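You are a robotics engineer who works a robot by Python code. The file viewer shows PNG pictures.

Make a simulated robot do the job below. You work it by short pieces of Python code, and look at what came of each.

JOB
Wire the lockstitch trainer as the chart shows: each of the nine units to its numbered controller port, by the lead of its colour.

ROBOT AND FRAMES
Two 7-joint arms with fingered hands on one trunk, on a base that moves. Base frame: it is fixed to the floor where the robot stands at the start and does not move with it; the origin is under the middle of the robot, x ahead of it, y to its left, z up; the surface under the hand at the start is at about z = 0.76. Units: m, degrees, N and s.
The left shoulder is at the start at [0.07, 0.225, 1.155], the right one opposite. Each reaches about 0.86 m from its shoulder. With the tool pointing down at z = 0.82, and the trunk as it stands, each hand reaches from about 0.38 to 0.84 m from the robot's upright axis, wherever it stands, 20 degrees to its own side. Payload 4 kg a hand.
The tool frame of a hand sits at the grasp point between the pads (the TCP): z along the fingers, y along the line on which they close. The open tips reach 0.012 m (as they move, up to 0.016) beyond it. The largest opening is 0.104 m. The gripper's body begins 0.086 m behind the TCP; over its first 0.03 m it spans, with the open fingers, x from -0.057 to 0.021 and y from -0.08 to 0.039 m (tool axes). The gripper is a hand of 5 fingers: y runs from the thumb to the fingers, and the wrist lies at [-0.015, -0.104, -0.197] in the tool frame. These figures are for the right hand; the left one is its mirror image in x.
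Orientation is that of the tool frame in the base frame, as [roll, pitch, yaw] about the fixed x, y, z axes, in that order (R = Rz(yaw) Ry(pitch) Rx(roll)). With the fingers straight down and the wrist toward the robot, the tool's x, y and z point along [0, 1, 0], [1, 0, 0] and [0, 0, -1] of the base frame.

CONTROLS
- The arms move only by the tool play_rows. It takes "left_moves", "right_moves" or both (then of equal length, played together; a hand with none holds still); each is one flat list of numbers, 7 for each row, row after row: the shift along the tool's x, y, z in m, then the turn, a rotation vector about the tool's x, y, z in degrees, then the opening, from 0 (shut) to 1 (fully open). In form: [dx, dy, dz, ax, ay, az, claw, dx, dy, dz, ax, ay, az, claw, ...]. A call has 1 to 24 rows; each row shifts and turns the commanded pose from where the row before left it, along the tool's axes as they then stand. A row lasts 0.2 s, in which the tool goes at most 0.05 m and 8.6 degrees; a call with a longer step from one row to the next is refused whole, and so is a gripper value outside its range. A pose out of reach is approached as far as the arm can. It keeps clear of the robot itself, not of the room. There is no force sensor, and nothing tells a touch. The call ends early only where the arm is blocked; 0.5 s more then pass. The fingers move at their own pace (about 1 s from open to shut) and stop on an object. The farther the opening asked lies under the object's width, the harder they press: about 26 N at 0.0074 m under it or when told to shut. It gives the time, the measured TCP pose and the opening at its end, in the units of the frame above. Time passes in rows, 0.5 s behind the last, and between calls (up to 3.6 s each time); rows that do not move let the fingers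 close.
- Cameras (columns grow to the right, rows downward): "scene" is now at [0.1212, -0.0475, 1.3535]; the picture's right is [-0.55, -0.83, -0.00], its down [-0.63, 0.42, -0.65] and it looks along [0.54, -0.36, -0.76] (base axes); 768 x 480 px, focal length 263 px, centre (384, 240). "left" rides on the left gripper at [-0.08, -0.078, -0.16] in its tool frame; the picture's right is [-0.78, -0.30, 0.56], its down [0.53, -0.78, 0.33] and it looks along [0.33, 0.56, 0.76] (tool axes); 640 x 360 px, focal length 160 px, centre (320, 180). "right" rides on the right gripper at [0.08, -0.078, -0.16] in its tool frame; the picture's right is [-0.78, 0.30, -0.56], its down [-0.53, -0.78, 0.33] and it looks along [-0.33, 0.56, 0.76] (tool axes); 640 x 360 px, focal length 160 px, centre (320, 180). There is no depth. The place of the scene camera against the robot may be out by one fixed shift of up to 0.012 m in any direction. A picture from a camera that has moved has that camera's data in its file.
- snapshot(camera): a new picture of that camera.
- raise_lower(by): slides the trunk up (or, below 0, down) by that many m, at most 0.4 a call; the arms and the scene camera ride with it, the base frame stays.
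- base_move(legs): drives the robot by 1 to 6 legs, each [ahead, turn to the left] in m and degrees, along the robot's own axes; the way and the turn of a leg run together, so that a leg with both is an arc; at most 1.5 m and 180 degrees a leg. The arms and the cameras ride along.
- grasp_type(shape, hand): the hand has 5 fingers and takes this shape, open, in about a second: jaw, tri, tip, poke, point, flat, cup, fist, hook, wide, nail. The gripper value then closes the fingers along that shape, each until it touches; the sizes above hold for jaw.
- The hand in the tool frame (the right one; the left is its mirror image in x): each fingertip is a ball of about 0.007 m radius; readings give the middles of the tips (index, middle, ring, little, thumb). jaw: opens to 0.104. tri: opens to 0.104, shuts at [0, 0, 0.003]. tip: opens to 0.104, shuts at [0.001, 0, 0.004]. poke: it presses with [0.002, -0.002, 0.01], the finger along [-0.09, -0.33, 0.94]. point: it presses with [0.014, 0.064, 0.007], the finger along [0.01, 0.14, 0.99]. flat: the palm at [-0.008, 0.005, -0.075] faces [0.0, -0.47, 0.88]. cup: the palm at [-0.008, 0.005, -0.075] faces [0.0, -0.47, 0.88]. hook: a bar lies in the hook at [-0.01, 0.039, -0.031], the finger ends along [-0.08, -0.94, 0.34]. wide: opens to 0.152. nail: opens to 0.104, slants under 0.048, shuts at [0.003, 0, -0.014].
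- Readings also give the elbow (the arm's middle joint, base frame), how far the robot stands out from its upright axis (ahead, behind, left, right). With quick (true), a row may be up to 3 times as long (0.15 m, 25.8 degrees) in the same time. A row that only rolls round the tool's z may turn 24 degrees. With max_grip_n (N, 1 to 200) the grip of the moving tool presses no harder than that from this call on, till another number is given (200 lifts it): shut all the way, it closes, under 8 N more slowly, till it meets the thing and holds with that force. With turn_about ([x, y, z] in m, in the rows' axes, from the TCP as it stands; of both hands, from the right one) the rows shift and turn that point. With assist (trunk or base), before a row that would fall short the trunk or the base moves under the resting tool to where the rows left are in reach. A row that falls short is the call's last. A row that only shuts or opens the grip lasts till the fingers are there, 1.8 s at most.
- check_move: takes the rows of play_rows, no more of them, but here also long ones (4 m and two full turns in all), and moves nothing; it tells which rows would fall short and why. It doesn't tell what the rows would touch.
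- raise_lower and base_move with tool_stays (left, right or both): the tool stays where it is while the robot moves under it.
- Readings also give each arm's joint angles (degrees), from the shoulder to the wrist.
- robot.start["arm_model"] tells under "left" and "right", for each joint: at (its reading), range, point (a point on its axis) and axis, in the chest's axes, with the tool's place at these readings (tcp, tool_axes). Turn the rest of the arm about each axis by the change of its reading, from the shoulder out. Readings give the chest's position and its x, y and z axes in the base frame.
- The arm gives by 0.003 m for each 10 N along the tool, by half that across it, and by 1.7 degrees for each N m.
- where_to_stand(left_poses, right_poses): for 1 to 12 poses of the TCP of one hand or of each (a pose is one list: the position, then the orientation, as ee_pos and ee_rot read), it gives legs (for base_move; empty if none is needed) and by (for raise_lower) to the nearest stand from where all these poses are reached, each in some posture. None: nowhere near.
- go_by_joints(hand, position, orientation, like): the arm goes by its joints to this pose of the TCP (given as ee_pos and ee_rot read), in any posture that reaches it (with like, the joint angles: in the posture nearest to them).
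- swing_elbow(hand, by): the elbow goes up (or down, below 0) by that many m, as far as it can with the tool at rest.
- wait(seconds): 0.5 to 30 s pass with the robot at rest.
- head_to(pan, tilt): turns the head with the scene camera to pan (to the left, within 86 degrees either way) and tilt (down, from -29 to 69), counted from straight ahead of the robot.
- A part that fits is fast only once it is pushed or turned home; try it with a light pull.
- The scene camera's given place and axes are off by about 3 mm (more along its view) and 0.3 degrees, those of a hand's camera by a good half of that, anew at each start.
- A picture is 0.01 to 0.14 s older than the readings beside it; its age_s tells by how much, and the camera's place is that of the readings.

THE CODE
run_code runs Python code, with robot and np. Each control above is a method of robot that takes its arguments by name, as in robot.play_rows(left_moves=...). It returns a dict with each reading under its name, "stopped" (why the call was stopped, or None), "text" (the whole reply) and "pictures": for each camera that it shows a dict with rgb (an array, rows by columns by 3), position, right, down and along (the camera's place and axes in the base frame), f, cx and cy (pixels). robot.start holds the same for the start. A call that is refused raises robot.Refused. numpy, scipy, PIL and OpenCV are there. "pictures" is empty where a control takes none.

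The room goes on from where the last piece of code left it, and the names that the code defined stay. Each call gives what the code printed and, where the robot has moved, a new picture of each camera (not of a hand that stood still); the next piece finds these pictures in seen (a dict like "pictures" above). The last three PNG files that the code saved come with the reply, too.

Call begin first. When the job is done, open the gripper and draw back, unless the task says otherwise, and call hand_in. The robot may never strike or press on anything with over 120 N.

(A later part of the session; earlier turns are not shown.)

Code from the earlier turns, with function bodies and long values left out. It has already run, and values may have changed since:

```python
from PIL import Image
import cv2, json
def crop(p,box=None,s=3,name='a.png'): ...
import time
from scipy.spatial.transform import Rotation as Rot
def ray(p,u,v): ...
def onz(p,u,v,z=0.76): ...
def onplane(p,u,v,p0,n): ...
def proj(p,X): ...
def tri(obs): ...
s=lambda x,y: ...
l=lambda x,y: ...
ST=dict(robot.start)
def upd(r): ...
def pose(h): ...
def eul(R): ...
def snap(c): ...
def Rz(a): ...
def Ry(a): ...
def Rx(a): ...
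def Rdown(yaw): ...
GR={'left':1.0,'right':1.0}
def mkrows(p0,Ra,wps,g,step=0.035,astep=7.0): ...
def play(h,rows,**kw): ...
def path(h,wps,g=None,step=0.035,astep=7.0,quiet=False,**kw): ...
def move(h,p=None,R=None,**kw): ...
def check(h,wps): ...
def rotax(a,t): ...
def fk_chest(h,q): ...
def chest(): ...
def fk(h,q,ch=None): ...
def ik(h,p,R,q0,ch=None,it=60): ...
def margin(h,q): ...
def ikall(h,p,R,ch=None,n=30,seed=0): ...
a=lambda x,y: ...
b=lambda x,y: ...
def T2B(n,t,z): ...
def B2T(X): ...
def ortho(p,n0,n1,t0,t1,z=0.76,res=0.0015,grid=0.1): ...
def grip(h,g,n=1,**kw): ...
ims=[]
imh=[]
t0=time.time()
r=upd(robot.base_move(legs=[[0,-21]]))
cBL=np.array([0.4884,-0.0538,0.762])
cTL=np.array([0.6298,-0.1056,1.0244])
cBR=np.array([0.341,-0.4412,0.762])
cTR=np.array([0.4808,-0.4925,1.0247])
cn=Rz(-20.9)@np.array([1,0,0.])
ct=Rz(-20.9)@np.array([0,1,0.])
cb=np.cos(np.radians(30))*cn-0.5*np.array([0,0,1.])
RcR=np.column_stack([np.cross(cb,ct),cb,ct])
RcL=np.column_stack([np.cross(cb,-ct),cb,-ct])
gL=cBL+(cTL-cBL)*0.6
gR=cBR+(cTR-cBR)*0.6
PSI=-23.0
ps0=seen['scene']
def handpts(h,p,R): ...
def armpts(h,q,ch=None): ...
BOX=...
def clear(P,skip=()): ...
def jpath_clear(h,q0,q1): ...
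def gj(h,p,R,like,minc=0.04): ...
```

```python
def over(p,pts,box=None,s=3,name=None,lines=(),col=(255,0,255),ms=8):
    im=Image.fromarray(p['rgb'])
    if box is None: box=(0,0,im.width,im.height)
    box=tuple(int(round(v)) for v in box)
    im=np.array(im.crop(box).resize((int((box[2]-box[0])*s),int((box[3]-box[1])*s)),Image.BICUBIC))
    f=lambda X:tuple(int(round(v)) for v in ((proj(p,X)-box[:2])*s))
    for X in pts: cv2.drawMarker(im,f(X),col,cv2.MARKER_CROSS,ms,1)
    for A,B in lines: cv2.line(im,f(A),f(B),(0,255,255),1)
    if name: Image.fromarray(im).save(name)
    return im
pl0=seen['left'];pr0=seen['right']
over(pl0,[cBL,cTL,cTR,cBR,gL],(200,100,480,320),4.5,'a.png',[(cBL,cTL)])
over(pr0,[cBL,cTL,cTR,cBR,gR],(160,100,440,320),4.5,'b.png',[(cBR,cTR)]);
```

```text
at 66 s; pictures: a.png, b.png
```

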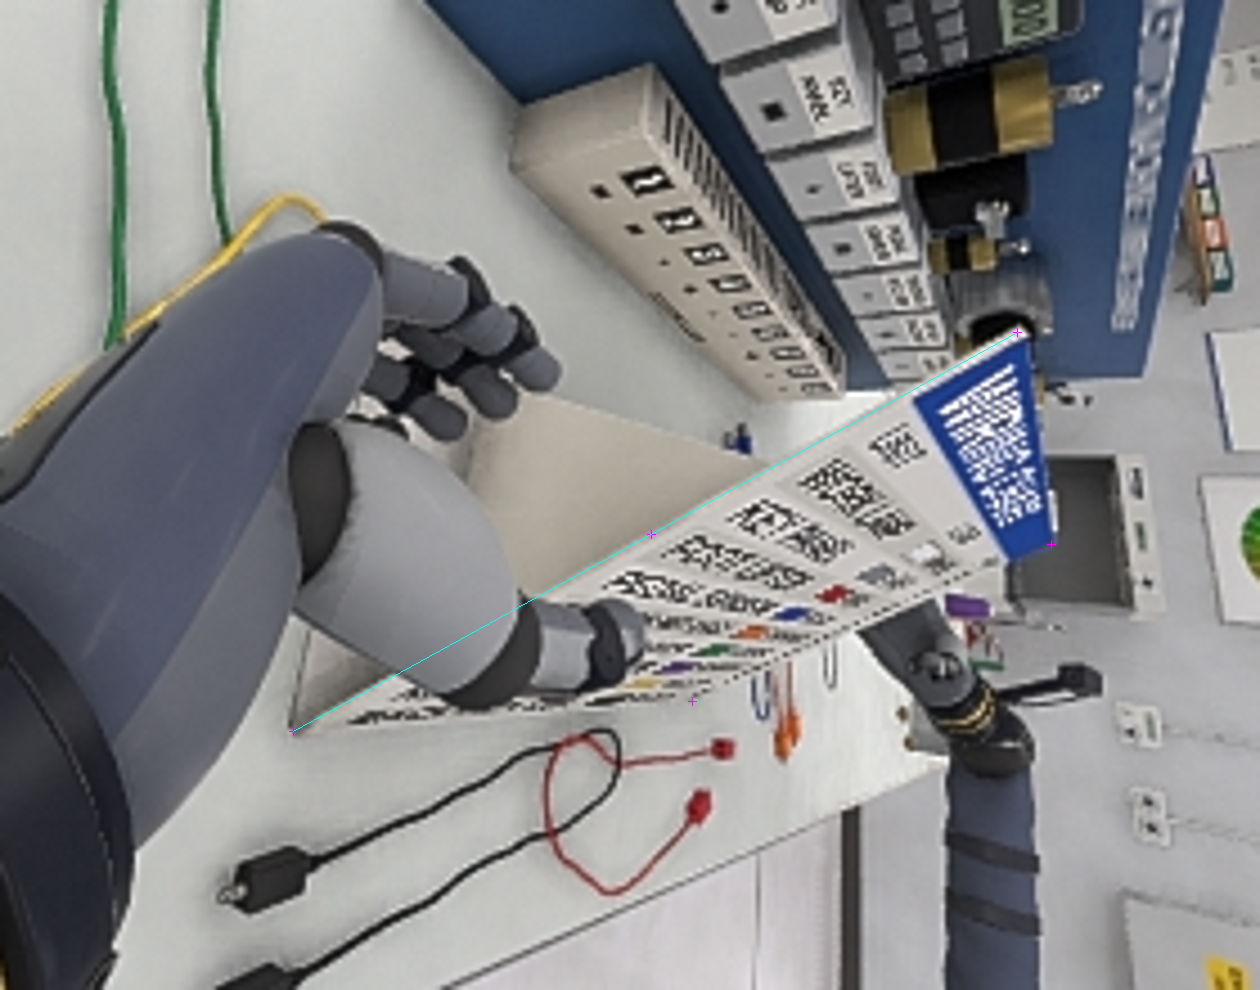

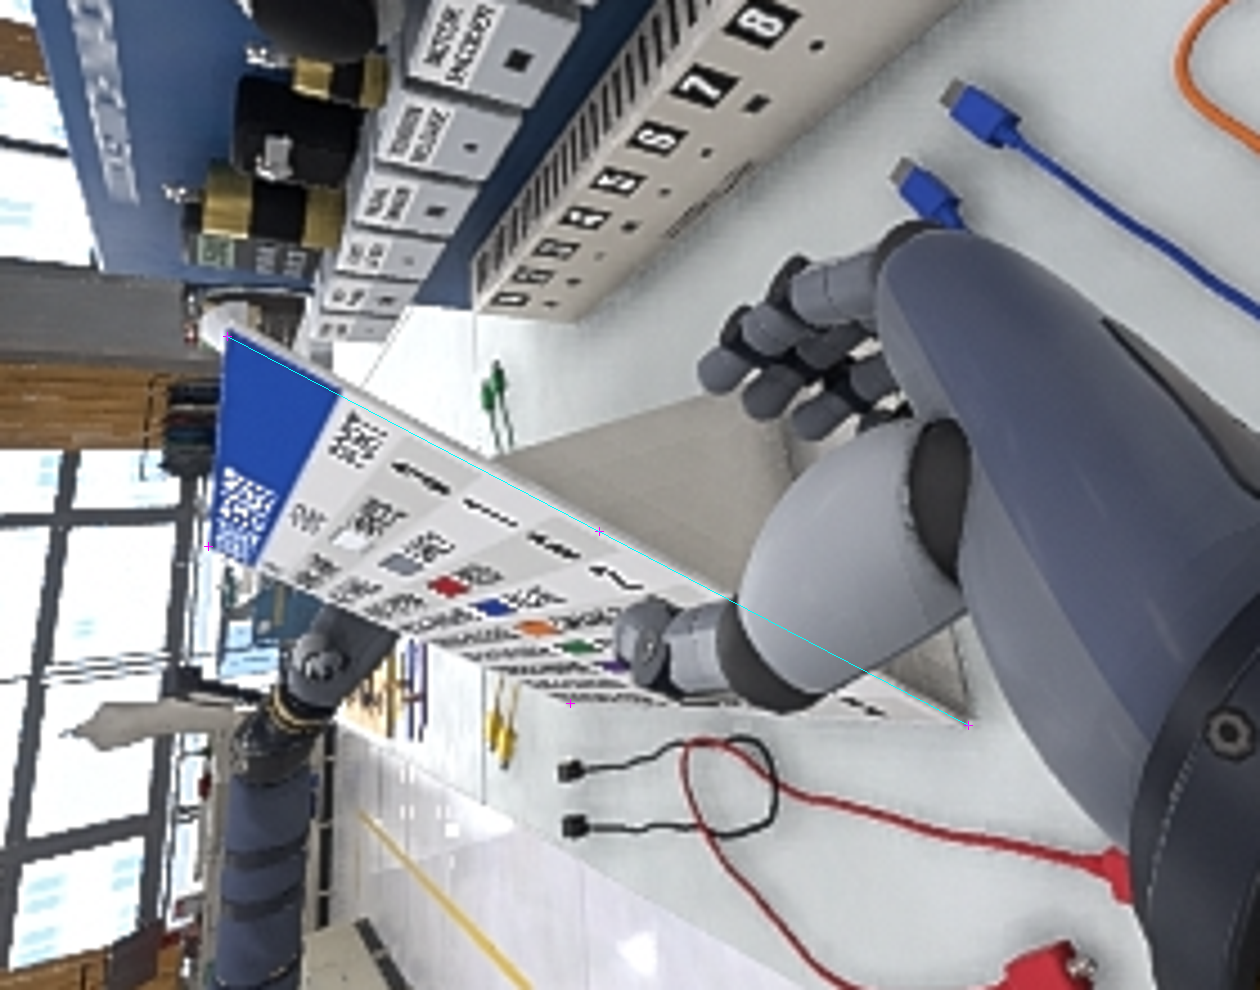

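```python
def path2(wl,wr,gl=None,gr=None,n=None,step=0.02,astep=5,**kw):
    if gl is not None: GR['left']=gl
    if gr is not None: GR['right']=gr
    out={}
    if n is None:
        n=1
        for h,(p1,R1) in(('left',wl),('right',wr)):
            p,R=pose(h);n=max(n,int(np.ceil(max(np.linalg.norm(p1-p)/step,np.degrees(np.linalg.norm(Rot.from_matrix(R.T@R1).as_rotvec()))/astep))))
    for h,(p1,R1) in(('left',wl),('right',wr)):
        p,R=pose(h);rv=Rot.from_matrix(R.T@R1).as_rotvec();dR=Rot.from_rotvec(rv/n).as_matrix();dp=(p1-p)/n;rows=[]
        for i in range(n): rows.append(list(R.T@dp)+list(np.degrees(rv/n))+[GR[h]]);R=R@dR
        out[h]=rows
    for i in range(0,n,24):
        r=upd(robot.play_rows(left_moves=[float(x) for row in out['left'][i:i+24] for x in row],right_moves=[float(x) for row in out['right'][i:i+24] for x in row],**kw))
        if r.get('stopped'):break
    for h,(p1,R1) in(('left',wl),('right',wr)):
        print(h,pose(h)[0],'err',np.round((pose(h)[0]-p1)*1000,1),ST[h+'_grip_width'])
    return r
def shift2(d,**kw):
    return path2((pose('left')[0]+d,pose('left')[1]),(pose('right')[0]+d,pose('right')[1]),**kw)
GL=gL-ct*0.028+cb*0.001;GRt=gR+ct*0.028+cb*0.002
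path2((GL,RcL),(GRt,RcR))
path2((GL,RcL),(GRt,RcR),gl=0.15,gr=0.15,n=4)
r=upd(robot.play_rows(left_moves=[0,0,0,0,0,0,0]*3,right_moves=[0,0,0,0,0,0,0]*3,max_grip_n=18));GR['left']=GR['right']=0
print(ST['left_grip_width'],ST['right_grip_width'],ST['left_fingertips'],ST['right_fingertips'])
s1=snap('scene')
shift2(np.array([0,0,0.012]),n=4)
s2=snap('scene')
crop(np.vstack([s1['rgb'][170:340,280:560],s2['rgb'][170:340,280:560]]),None,4,'a.png')
```

```text
left [ 0.5624 -0.1107  0.9186] err [-1.7  0.6 -0.3] 0.0621
right [ 0.4359 -0.4458  0.9195] err [-0.6  0.6  0.9] 0.0623
left [ 0.5631 -0.1113  0.9201] err [-1.   0.   1.2] 0.0163
right [ 0.437  -0.4464  0.9187] err [0.5 0.  0.1] 0.017
0.0002 0.0002 [[-0.0064, 0.004, 0.004], [0.0102, 0.0047, 0.0024], [0.0283, 0.0039, 0.0011], [0.043, 0.0043, -0.0122], [0.0001, -0.0075, 0.0021]] [[0.0043, 0.0039, 0.0027], [-0.0102, 0.0055, 0.0031], [-0.028, 0.0048, 0.0015], [-0.0423, 0.0043, -0.0117], [0.0001, -0.0084, 0.0026]]
left [ 0.5637 -0.1115  0.9295] err [ 1.   0.1 -2.9] 0.0001
right [ 0.4385 -0.4458  0.9291] err [ 1.6  0.3 -2. ] 0.0004
at 72 s; pictures: scene, right, left, a.png
```

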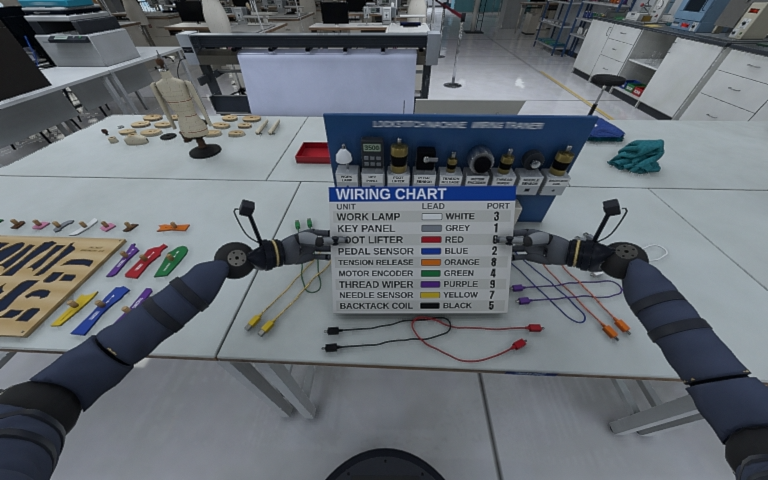

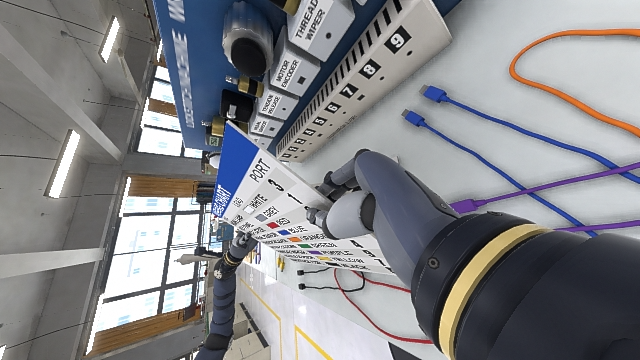

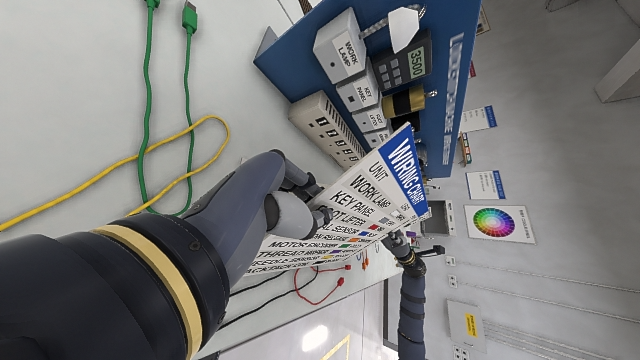

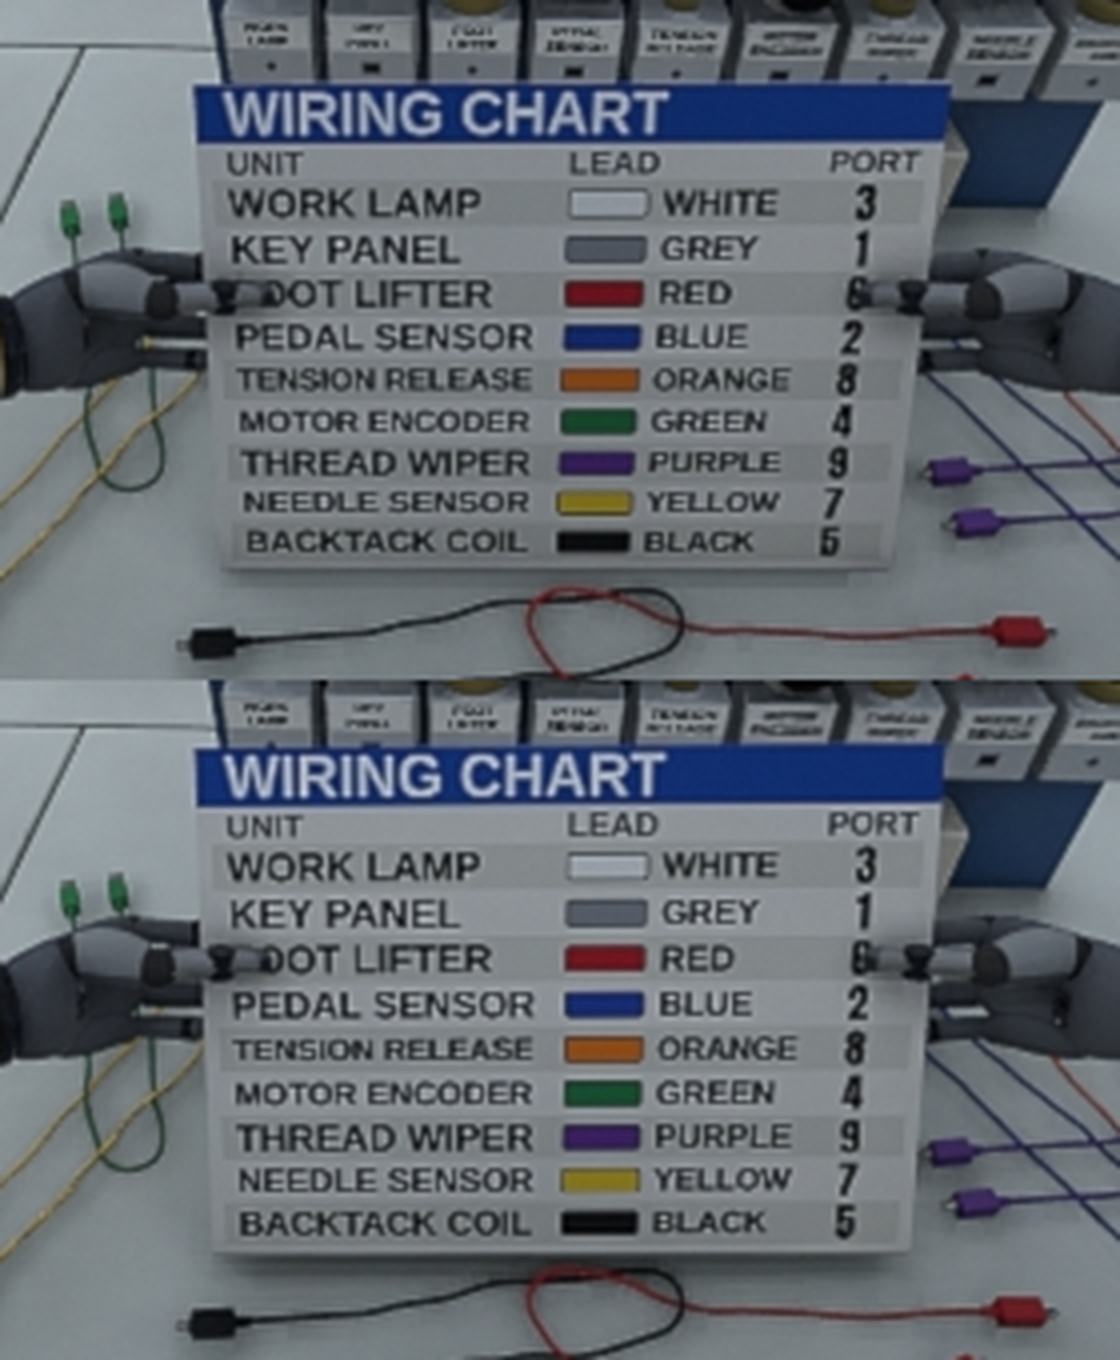

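```python
shift2(np.array([0,0,0.05])-cn*0.01,n=8)
s1=snap('scene');l1=snap('left');r1=snap('right')
upd(robot.wait(seconds=2))
s2=snap('scene')
crop(np.vstack([s1['rgb'][150:340,280:560],s2['rgb'][150:340,280:560]]),None,3,'a.png')
crop(np.hstack([l1['rgb'][60:340,180:480],r1['rgb'][60:340,160:460]]),None,2.7,'b.png')
```

```text
left [ 0.5555 -0.1082  0.9814] err [ 1.1 -0.3  1.9] 0.0001
right [ 0.4275 -0.4414  0.9803] err [-1.7  0.8  1.2] 0.0005
at 77 s; pictures: scene, right, left, a.png, b.png
```

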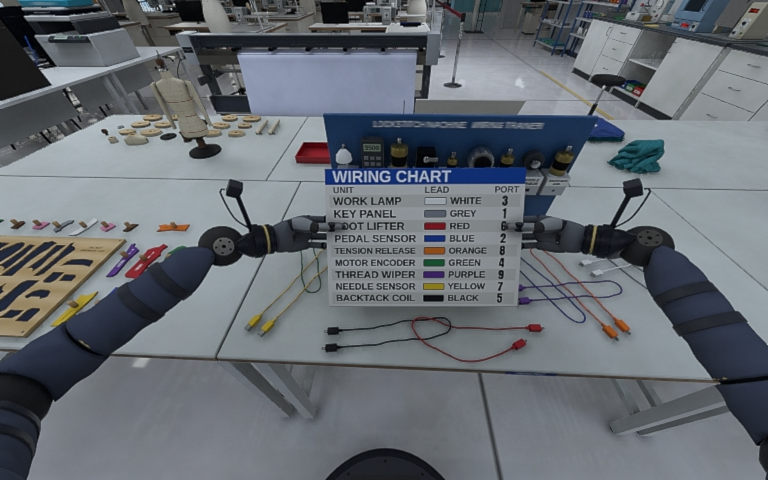

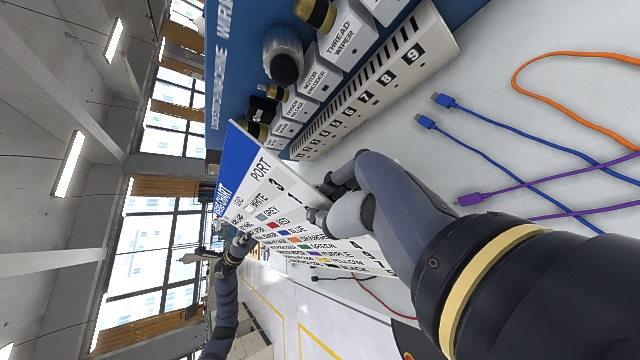

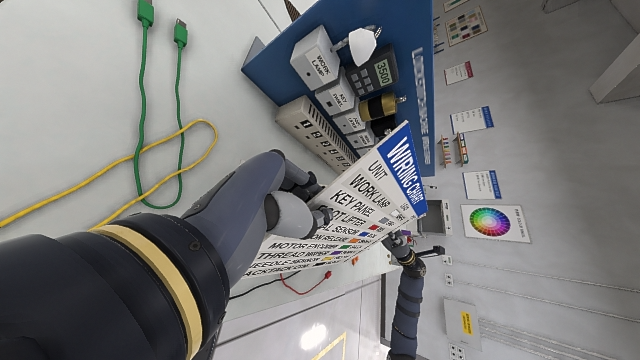

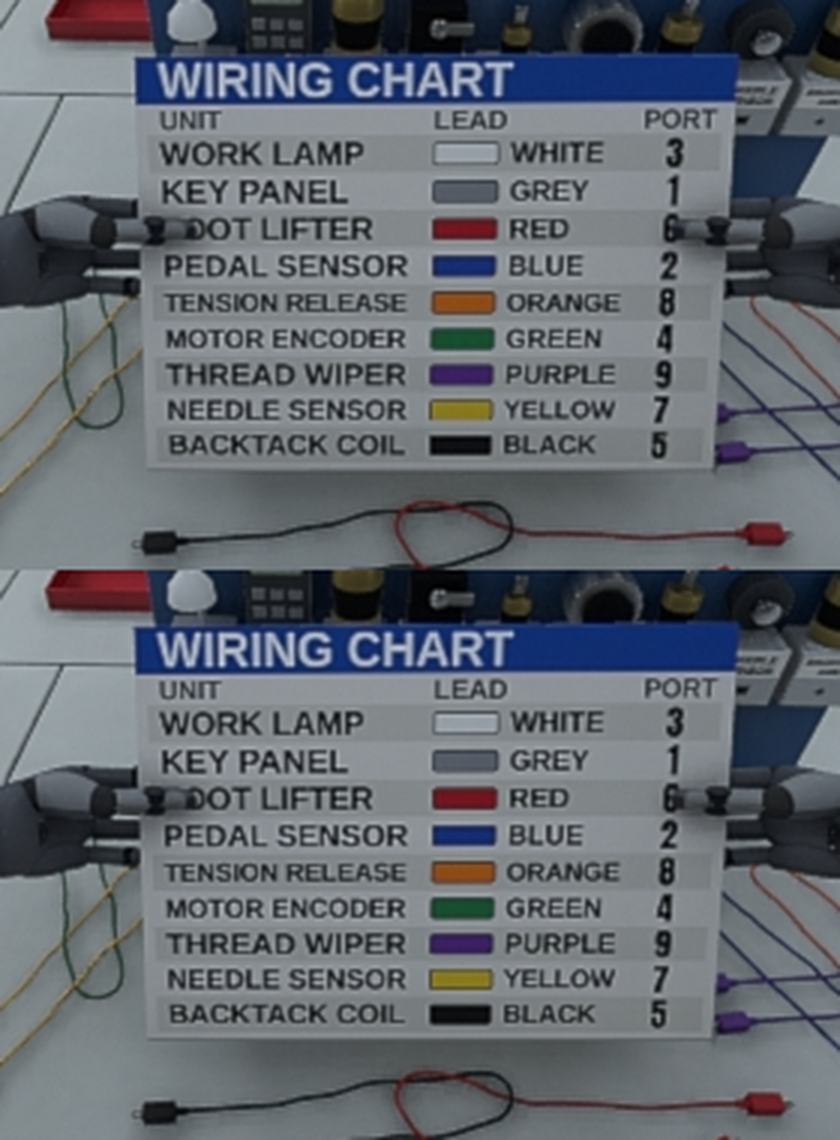

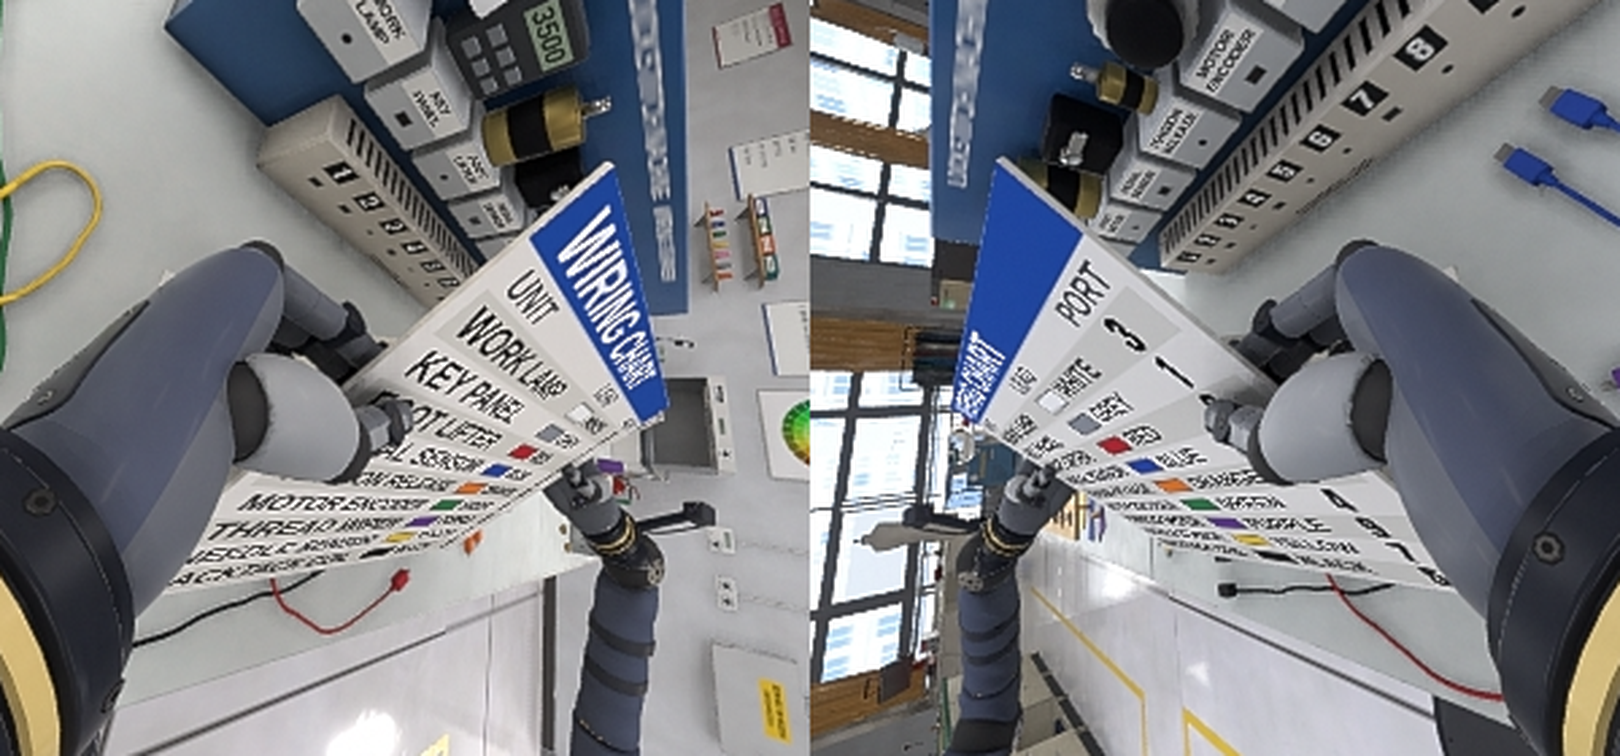

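```python
print('TL',tri([(s1,280+136/3,150+57/3),(l1,180+612/2.7,60+165/2.7)]))
print('TR',tri([(s1,280+738/3,150+55/3),(r1,160+(1001-810)/2.7,60+160/2.7)]))
upd(robot.raise_lower(by=0.16))
upd(robot.head_to(pan=-85,tilt=40));pA=snap('scene')
upd(robot.head_to(pan=85,tilt=40));pB=snap('scene')
upd(robot.head_to(pan=-45,tilt=40));pC=snap('scene')
crop(np.hstack([pB['rgb'],pA['rgb']]),None,1.1,'a.png')
Image.fromarray(ortho(pC,0.2,1.5,-1.9,0.3)).save('b.png')
print(pose('left')[0],pose('right')[0])
```

```text
TL (array([ 0.6358, -0.1085,  1.0756]), [[-0.2, -0.6], [-1.2, 1.0]])
TR (array([ 0.4863, -0.4981,  1.0773]), [[0.0, -0.1], [0.1, 0.1]])
[ 0.5558 -0.1083  1.1408] [ 0.4281 -0.4423  1.1399]
at 87 s; pictures: scene, right, left, a.png, b.png
```

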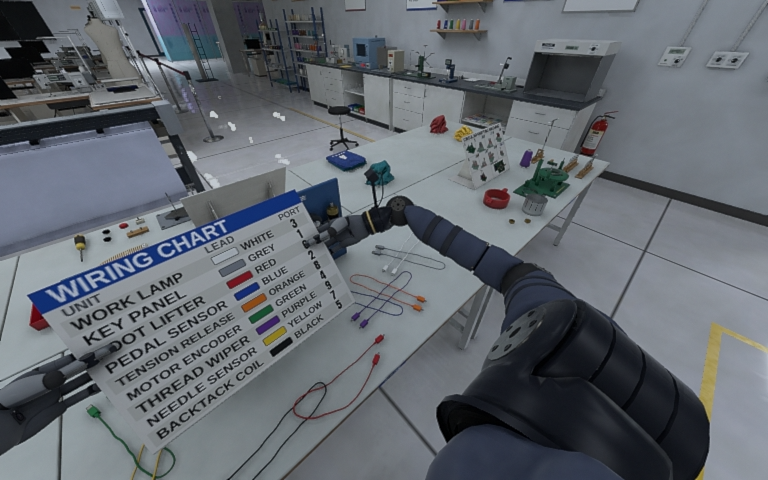

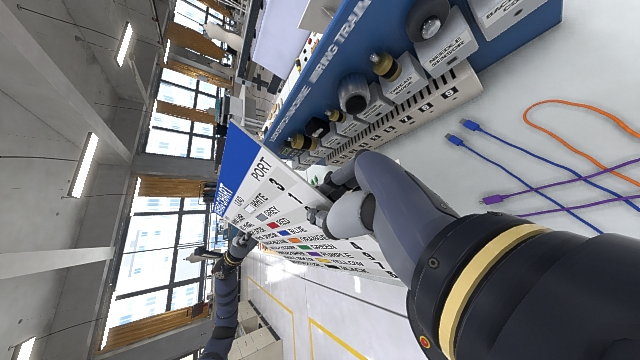

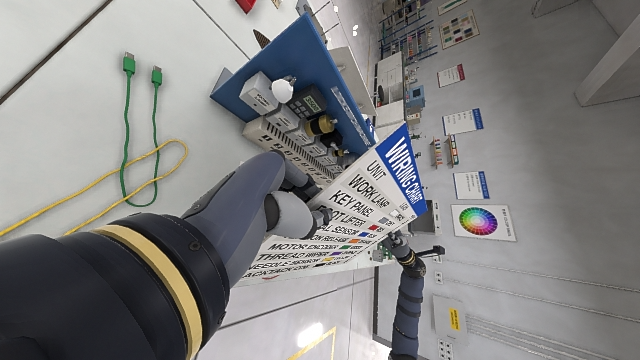

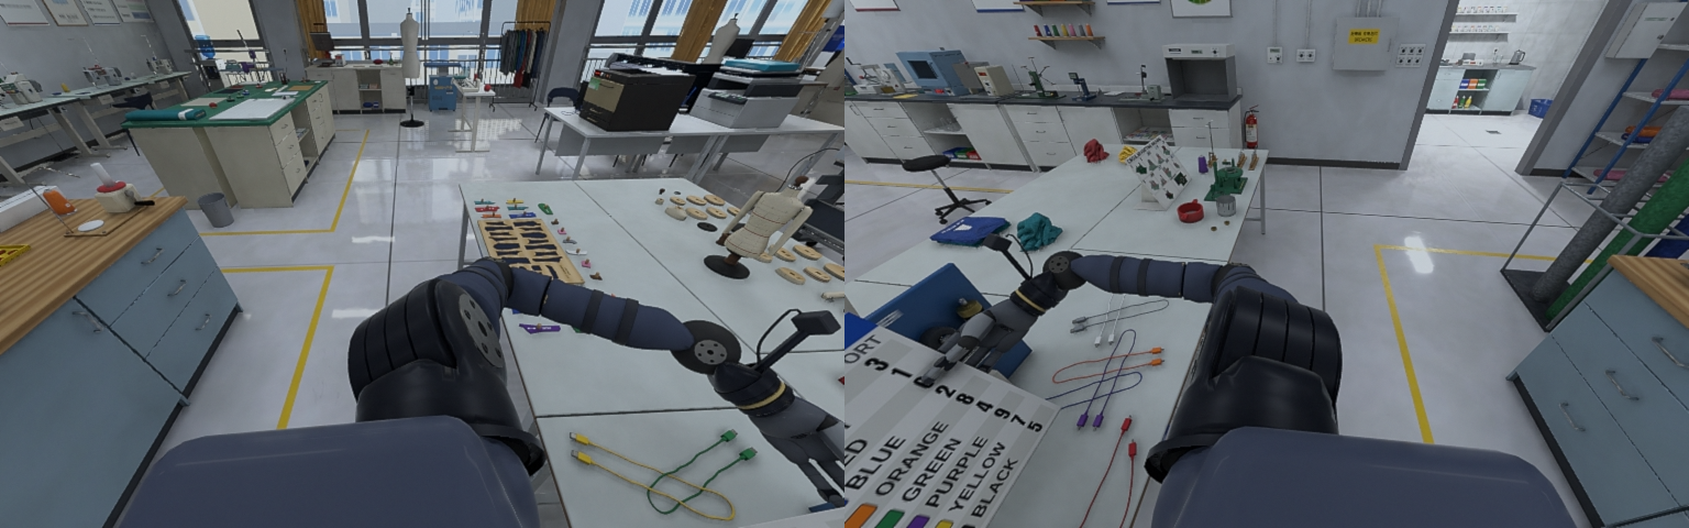

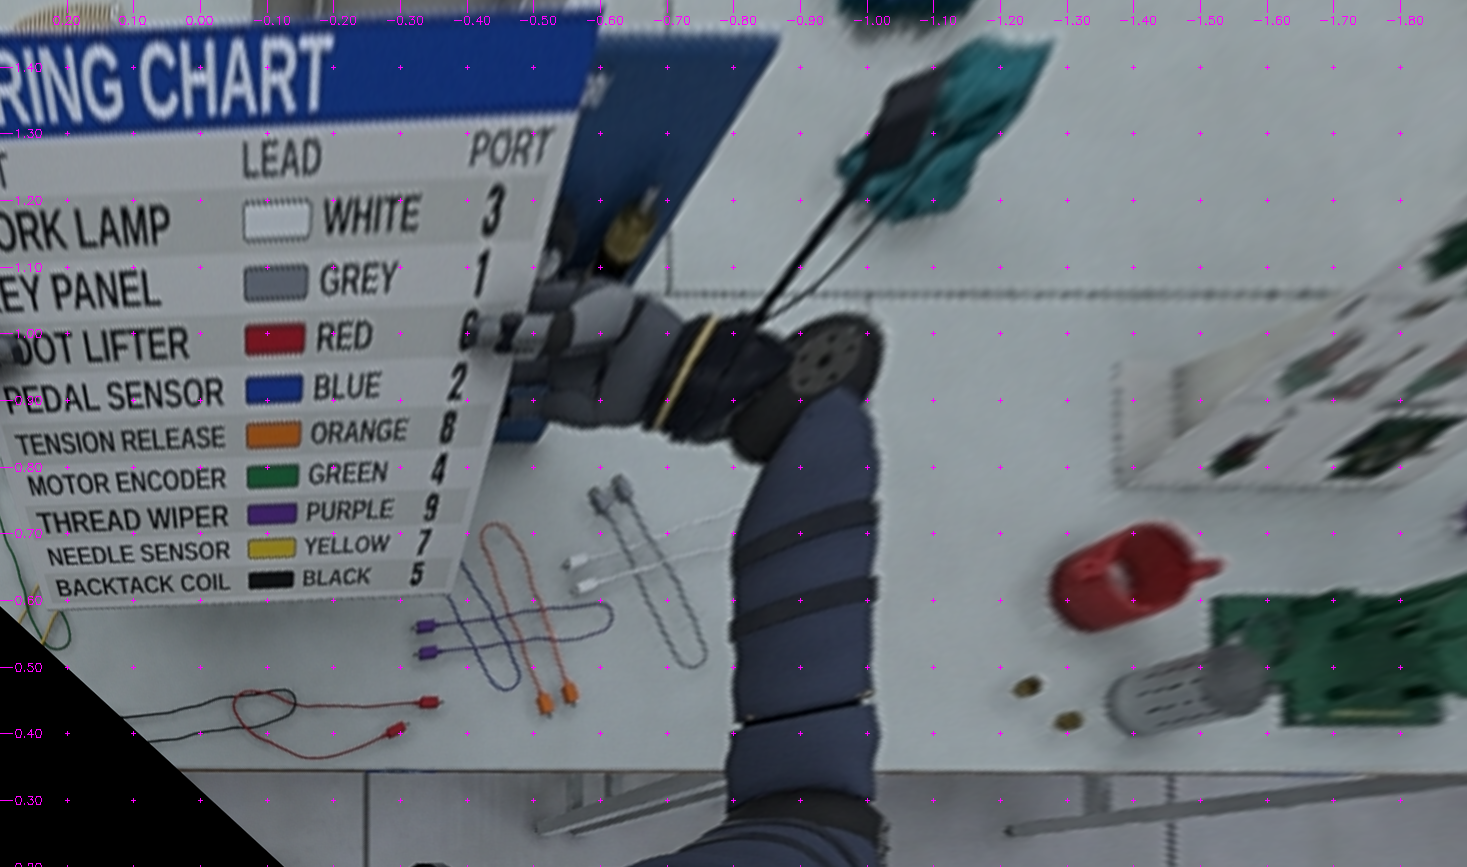

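```python
print('cabinet L',B2T(onz(pB,240/1.1,315/1.1,0)),B2T(onz(pB,100/1.1,525/1.1,0)),'R',B2T(onz(pA,1512/1.1-768,378/1.1,0)))
print('leg',B2T(onz(ps0,312,418,0)),B2T(onz(ps0,290,417,0)),B2T(onz(ps0,12,400,0)))
Image.fromarray(ortho(pB,0.2,1.5,-0.1,2.1)).save('b.png')
for nb in(0.16,0.2):
  for zc in(1.155,1.08):
    ch=(T2B(nb,0.72,zc),Rz(PSI))
    for h,dt,R in(('left',0.179,Rz(-2.1)@RcL),('right',-0.179,Rz(-2.1)@RcR)):
        q,e=ik(h,T2B(0.94,0.72+dt,0.92),R,ST[h+'_joint angles'],ch);print(nb,zc,h,np.round(q),round(e,4))
```

```text
cabinet L [-1.1253  1.4375  0.    ] [-1.2107  0.3701  0.    ] R [-1.1895 -1.0914  0.    ]
leg [0.3865 0.3297 0.    ] [0.3862 0.4265 0.    ] [0.3989 1.7069 0.    ]
0.16 1.155 left [ 69.  15. -36.   7. 118. -63.  17.] 0.0154
0.16 1.155 right [ 69.  15. -27.   7. 108. -64.  17.] 0.0155
0.16 1.08 left [ 76.  16. -38.   8. 115. -67.  23.] 0.0006
0.16 1.08 right [ 76.  15. -29.   7. 106. -67.  24.] 0.0007
0.2 1.155 left [ 58.  25. -37.  34. 117. -59.  29.] 0.0
0.2 1.155 right [ 56.  22. -28.  34. 108. -61.  30.] 0.0001
0.2 1.08 left [ 60.  30. -40.  47. 114. -57.  42.] 0.0001
0.2 1.08 right [ 58.  27. -30.  46. 105. -61.  44.] 0.0
at 87 s; pictures: b.png
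```

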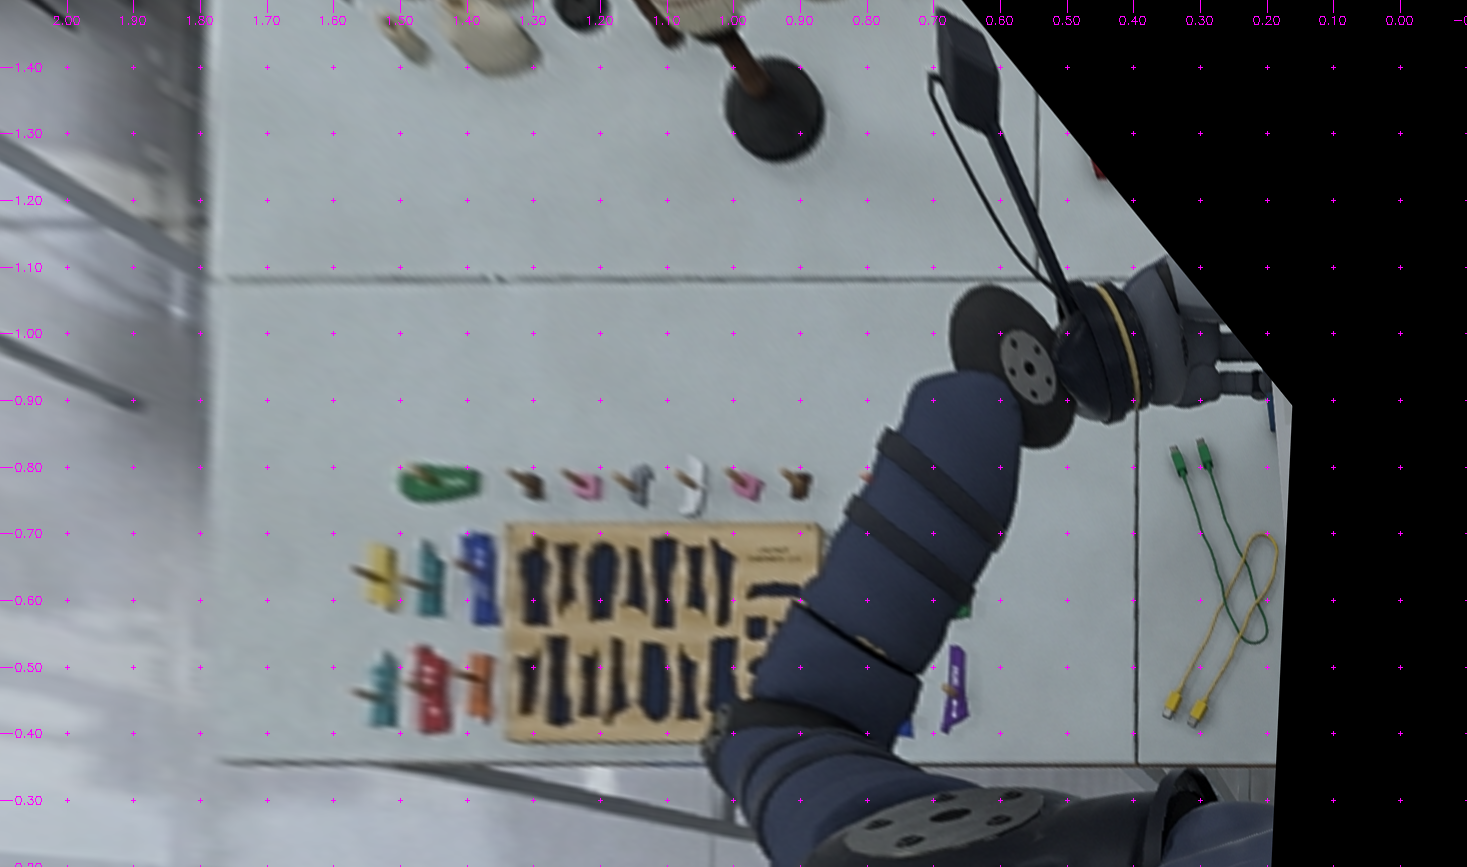

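```python
upd(robot.head_to(pan=0,tilt=45))
def basepose():
    c,C=chest();return B2T(c)[:2],np.degrees(np.arctan2(C[1,0],C[0,0]))-PSI
print(basepose())
r=upd(robot.base_move(legs=[[0,87.8]]));print(basepose(),ST['left_grip_width'],ST['right_grip_width'])
r=upd(robot.base_move(legs=[[0.75,0],[0,-90]]));print(basepose(),ST['robot x, y, heading'],ST['stands out'])
```

```text
(array([0.0008, 0.0002]), np.float64(2.372201814007415))
(array([-0.0002,  0.0005]), np.float64(90.5921284687649)) 0.0001 0.0007
(array([-0.003 ,  0.7589]), np.float64(-2.0248548308885397)) [0.2945, 0.699, -24.9] [0.601, 0.27, 0.557, 0.563]
at 102 s; pictures: scene, right, left
```

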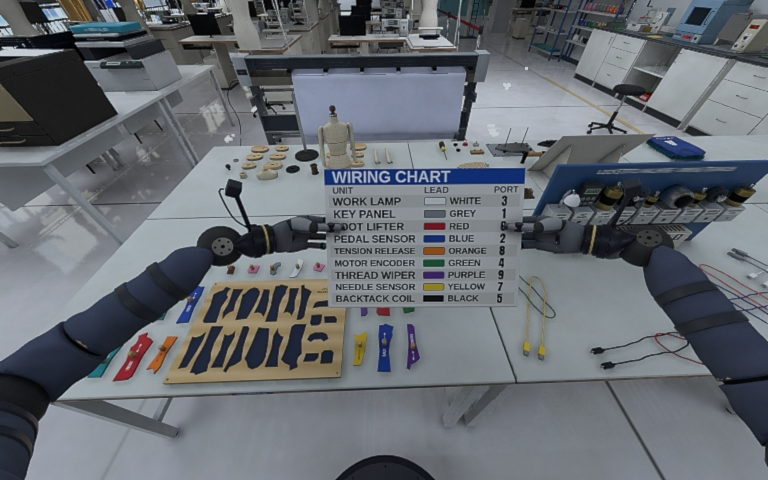

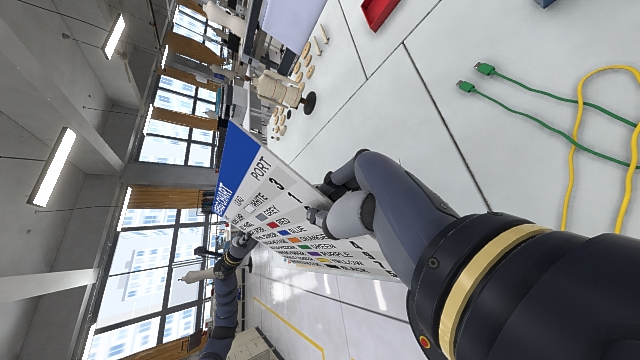

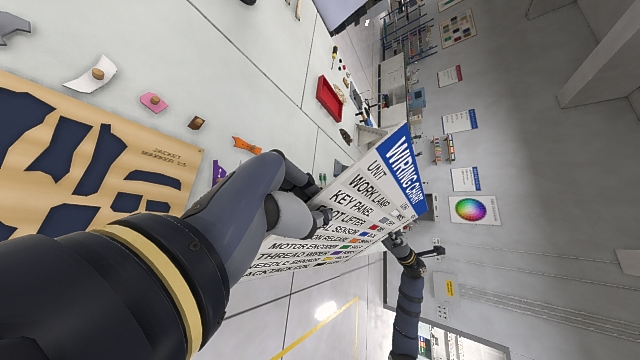

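```python
def tilt2(a,d=np.zeros(3),**kw):
    pl,Rl=pose('left');pr,Rr_=pose('right');ax=(pl-pr)/np.linalg.norm(pl-pr);Q=rotax(ax,np.radians(a))
    return path2((pl+d,Q@Rl),(pr+d,Q@Rr_),**kw)
tilt2(-8,T2B(0,0.09,0),step=0.012)
r=upd(robot.base_move(legs=[[0,2],[0.21,0]]));print(basepose(),ST['stands out'])
print(B2T(pose('left')[0]),B2T(pose('right')[0]))
```

```text
left [0.8734 0.6332 1.1412] err [-0.5  1.1 -0.1] 0.0001
right [0.7209 0.3103 1.1409] err [-0.8  1.8  1.4] 0.0001
(array([0.2027, 0.7584]), np.float64(-0.19633361919498427)) [0.597, 0.27, 0.573, 0.546]
[0.7593 0.9417 1.1408] [0.7532 0.5829 1.1395]
at 106 s; pictures: scene, right, left
```

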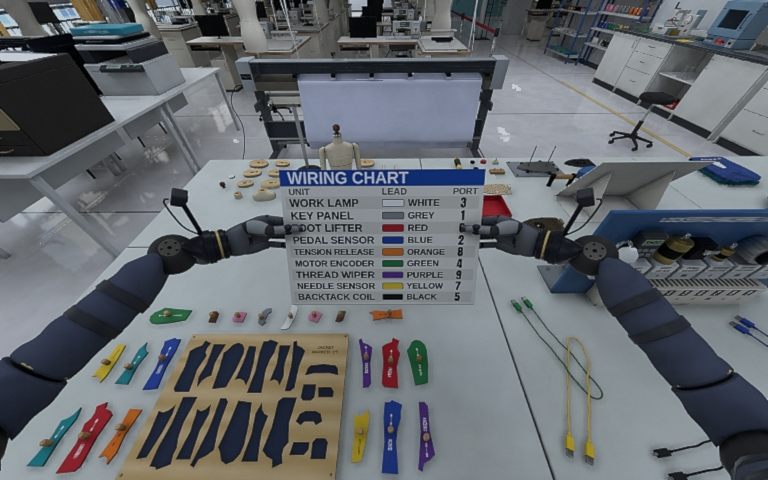

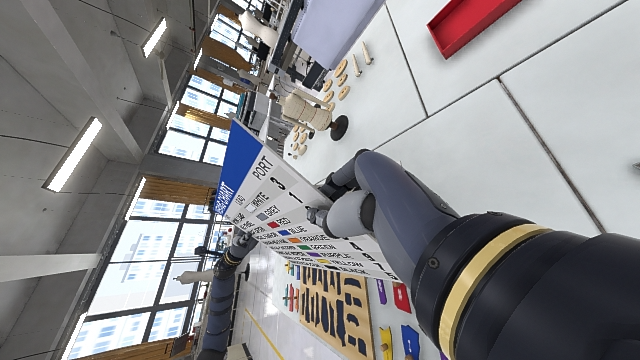

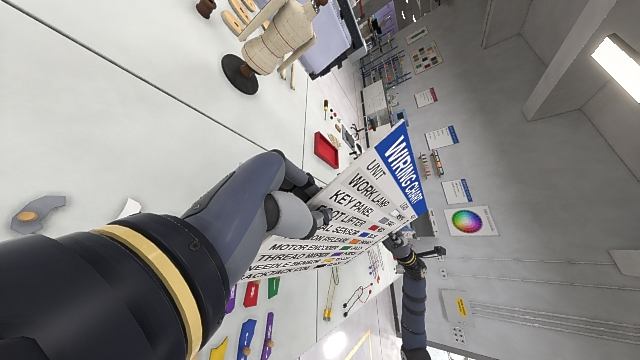

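```python
shift2(T2B(0.185,0,-0.04),step=0.015)
print(ST['left_joint angles'],ST['right_joint angles'],ST['left_elbow'],ST['right_elbow'])
upd(robot.raise_lower(by=-0.15))
print(B2T(pose('left')[0]),B2T(pose('right')[0]),ST['chest position'])
```

```text
left [1.2356 0.4969 1.1015] err [-1.6 -1.   0.7] 0.0001
right [1.0918 0.1691 1.0997] err [ 0.4 -0.9  0.2] 0.0003
[55.3, 25.2, -30.9, 38.6, 115.2, -58.2, 23.5] [51.9, 23.0, -22.8, 43.0, 105.9, -58.8, 27.3] [0.9257, 0.817, 1.156] [0.6459, 0.1723, 1.1384]
[0.9422 0.9402 0.9529] [0.9369 0.5818 0.9506] [0.4843, 0.6182, 1.1622]
at 112 s; pictures: scene, right, left
```

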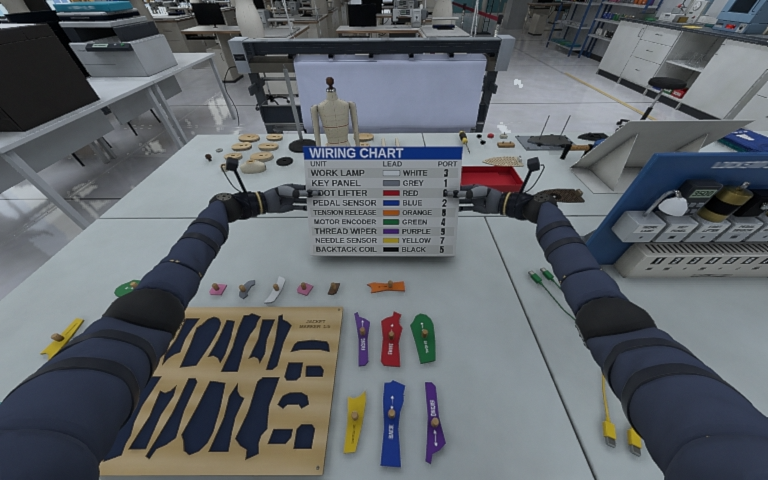

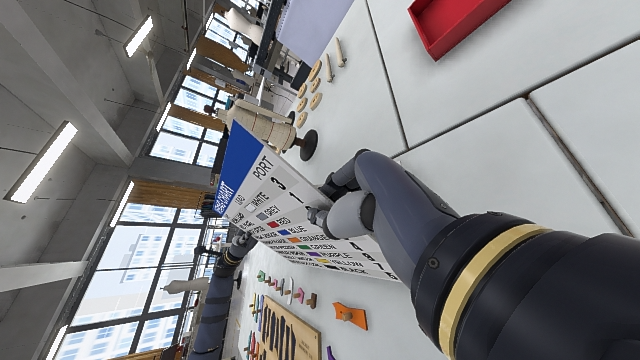

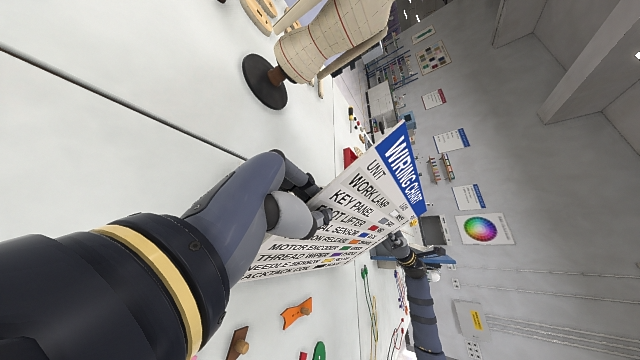

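```python
ims=[]
for z in(0.926,0.920,0.916,0.912):
    pl,Rl=pose('left');pr,Rr_=pose('right')
    path2((np.r_[pl[:2],z],Rl),(np.r_[pr[:2],z],Rr_),step=0.005)
    ims.append(np.vstack([snap('right')['rgb'][100:300,200:420],snap('scene')['rgb'][130:280,275:495]]))
crop(np.hstack(ims),None,2,'a.png')
```

```text
left [1.2352 0.496  0.9235] err [ 0.5 -1.3 -2.5] 0.0001
right [1.0907 0.1706 0.9271] err [0.9 1.1 1.1] 0.0006
left [1.2351 0.4962 0.9222] err [-0.1  0.2  2.2] 0.0001
right [1.0907 0.1704 0.9191] err [ 0.  -0.2 -0.9] 0.0009
left [1.2358 0.497  0.9186] err [0.7 0.8 2.6] 0.0001
right [1.0904 0.1704 0.9188] err [-0.3  0.   2.8] 0.0009
left [1.2344 0.4966 0.9165] err [-1.4 -0.4  4.5] 0.0001
right [1.0896 0.1695 0.9167] err [-0.8 -0.9  4.7] 0.0009
at 116 s; pictures: scene, right, left, a.png
```

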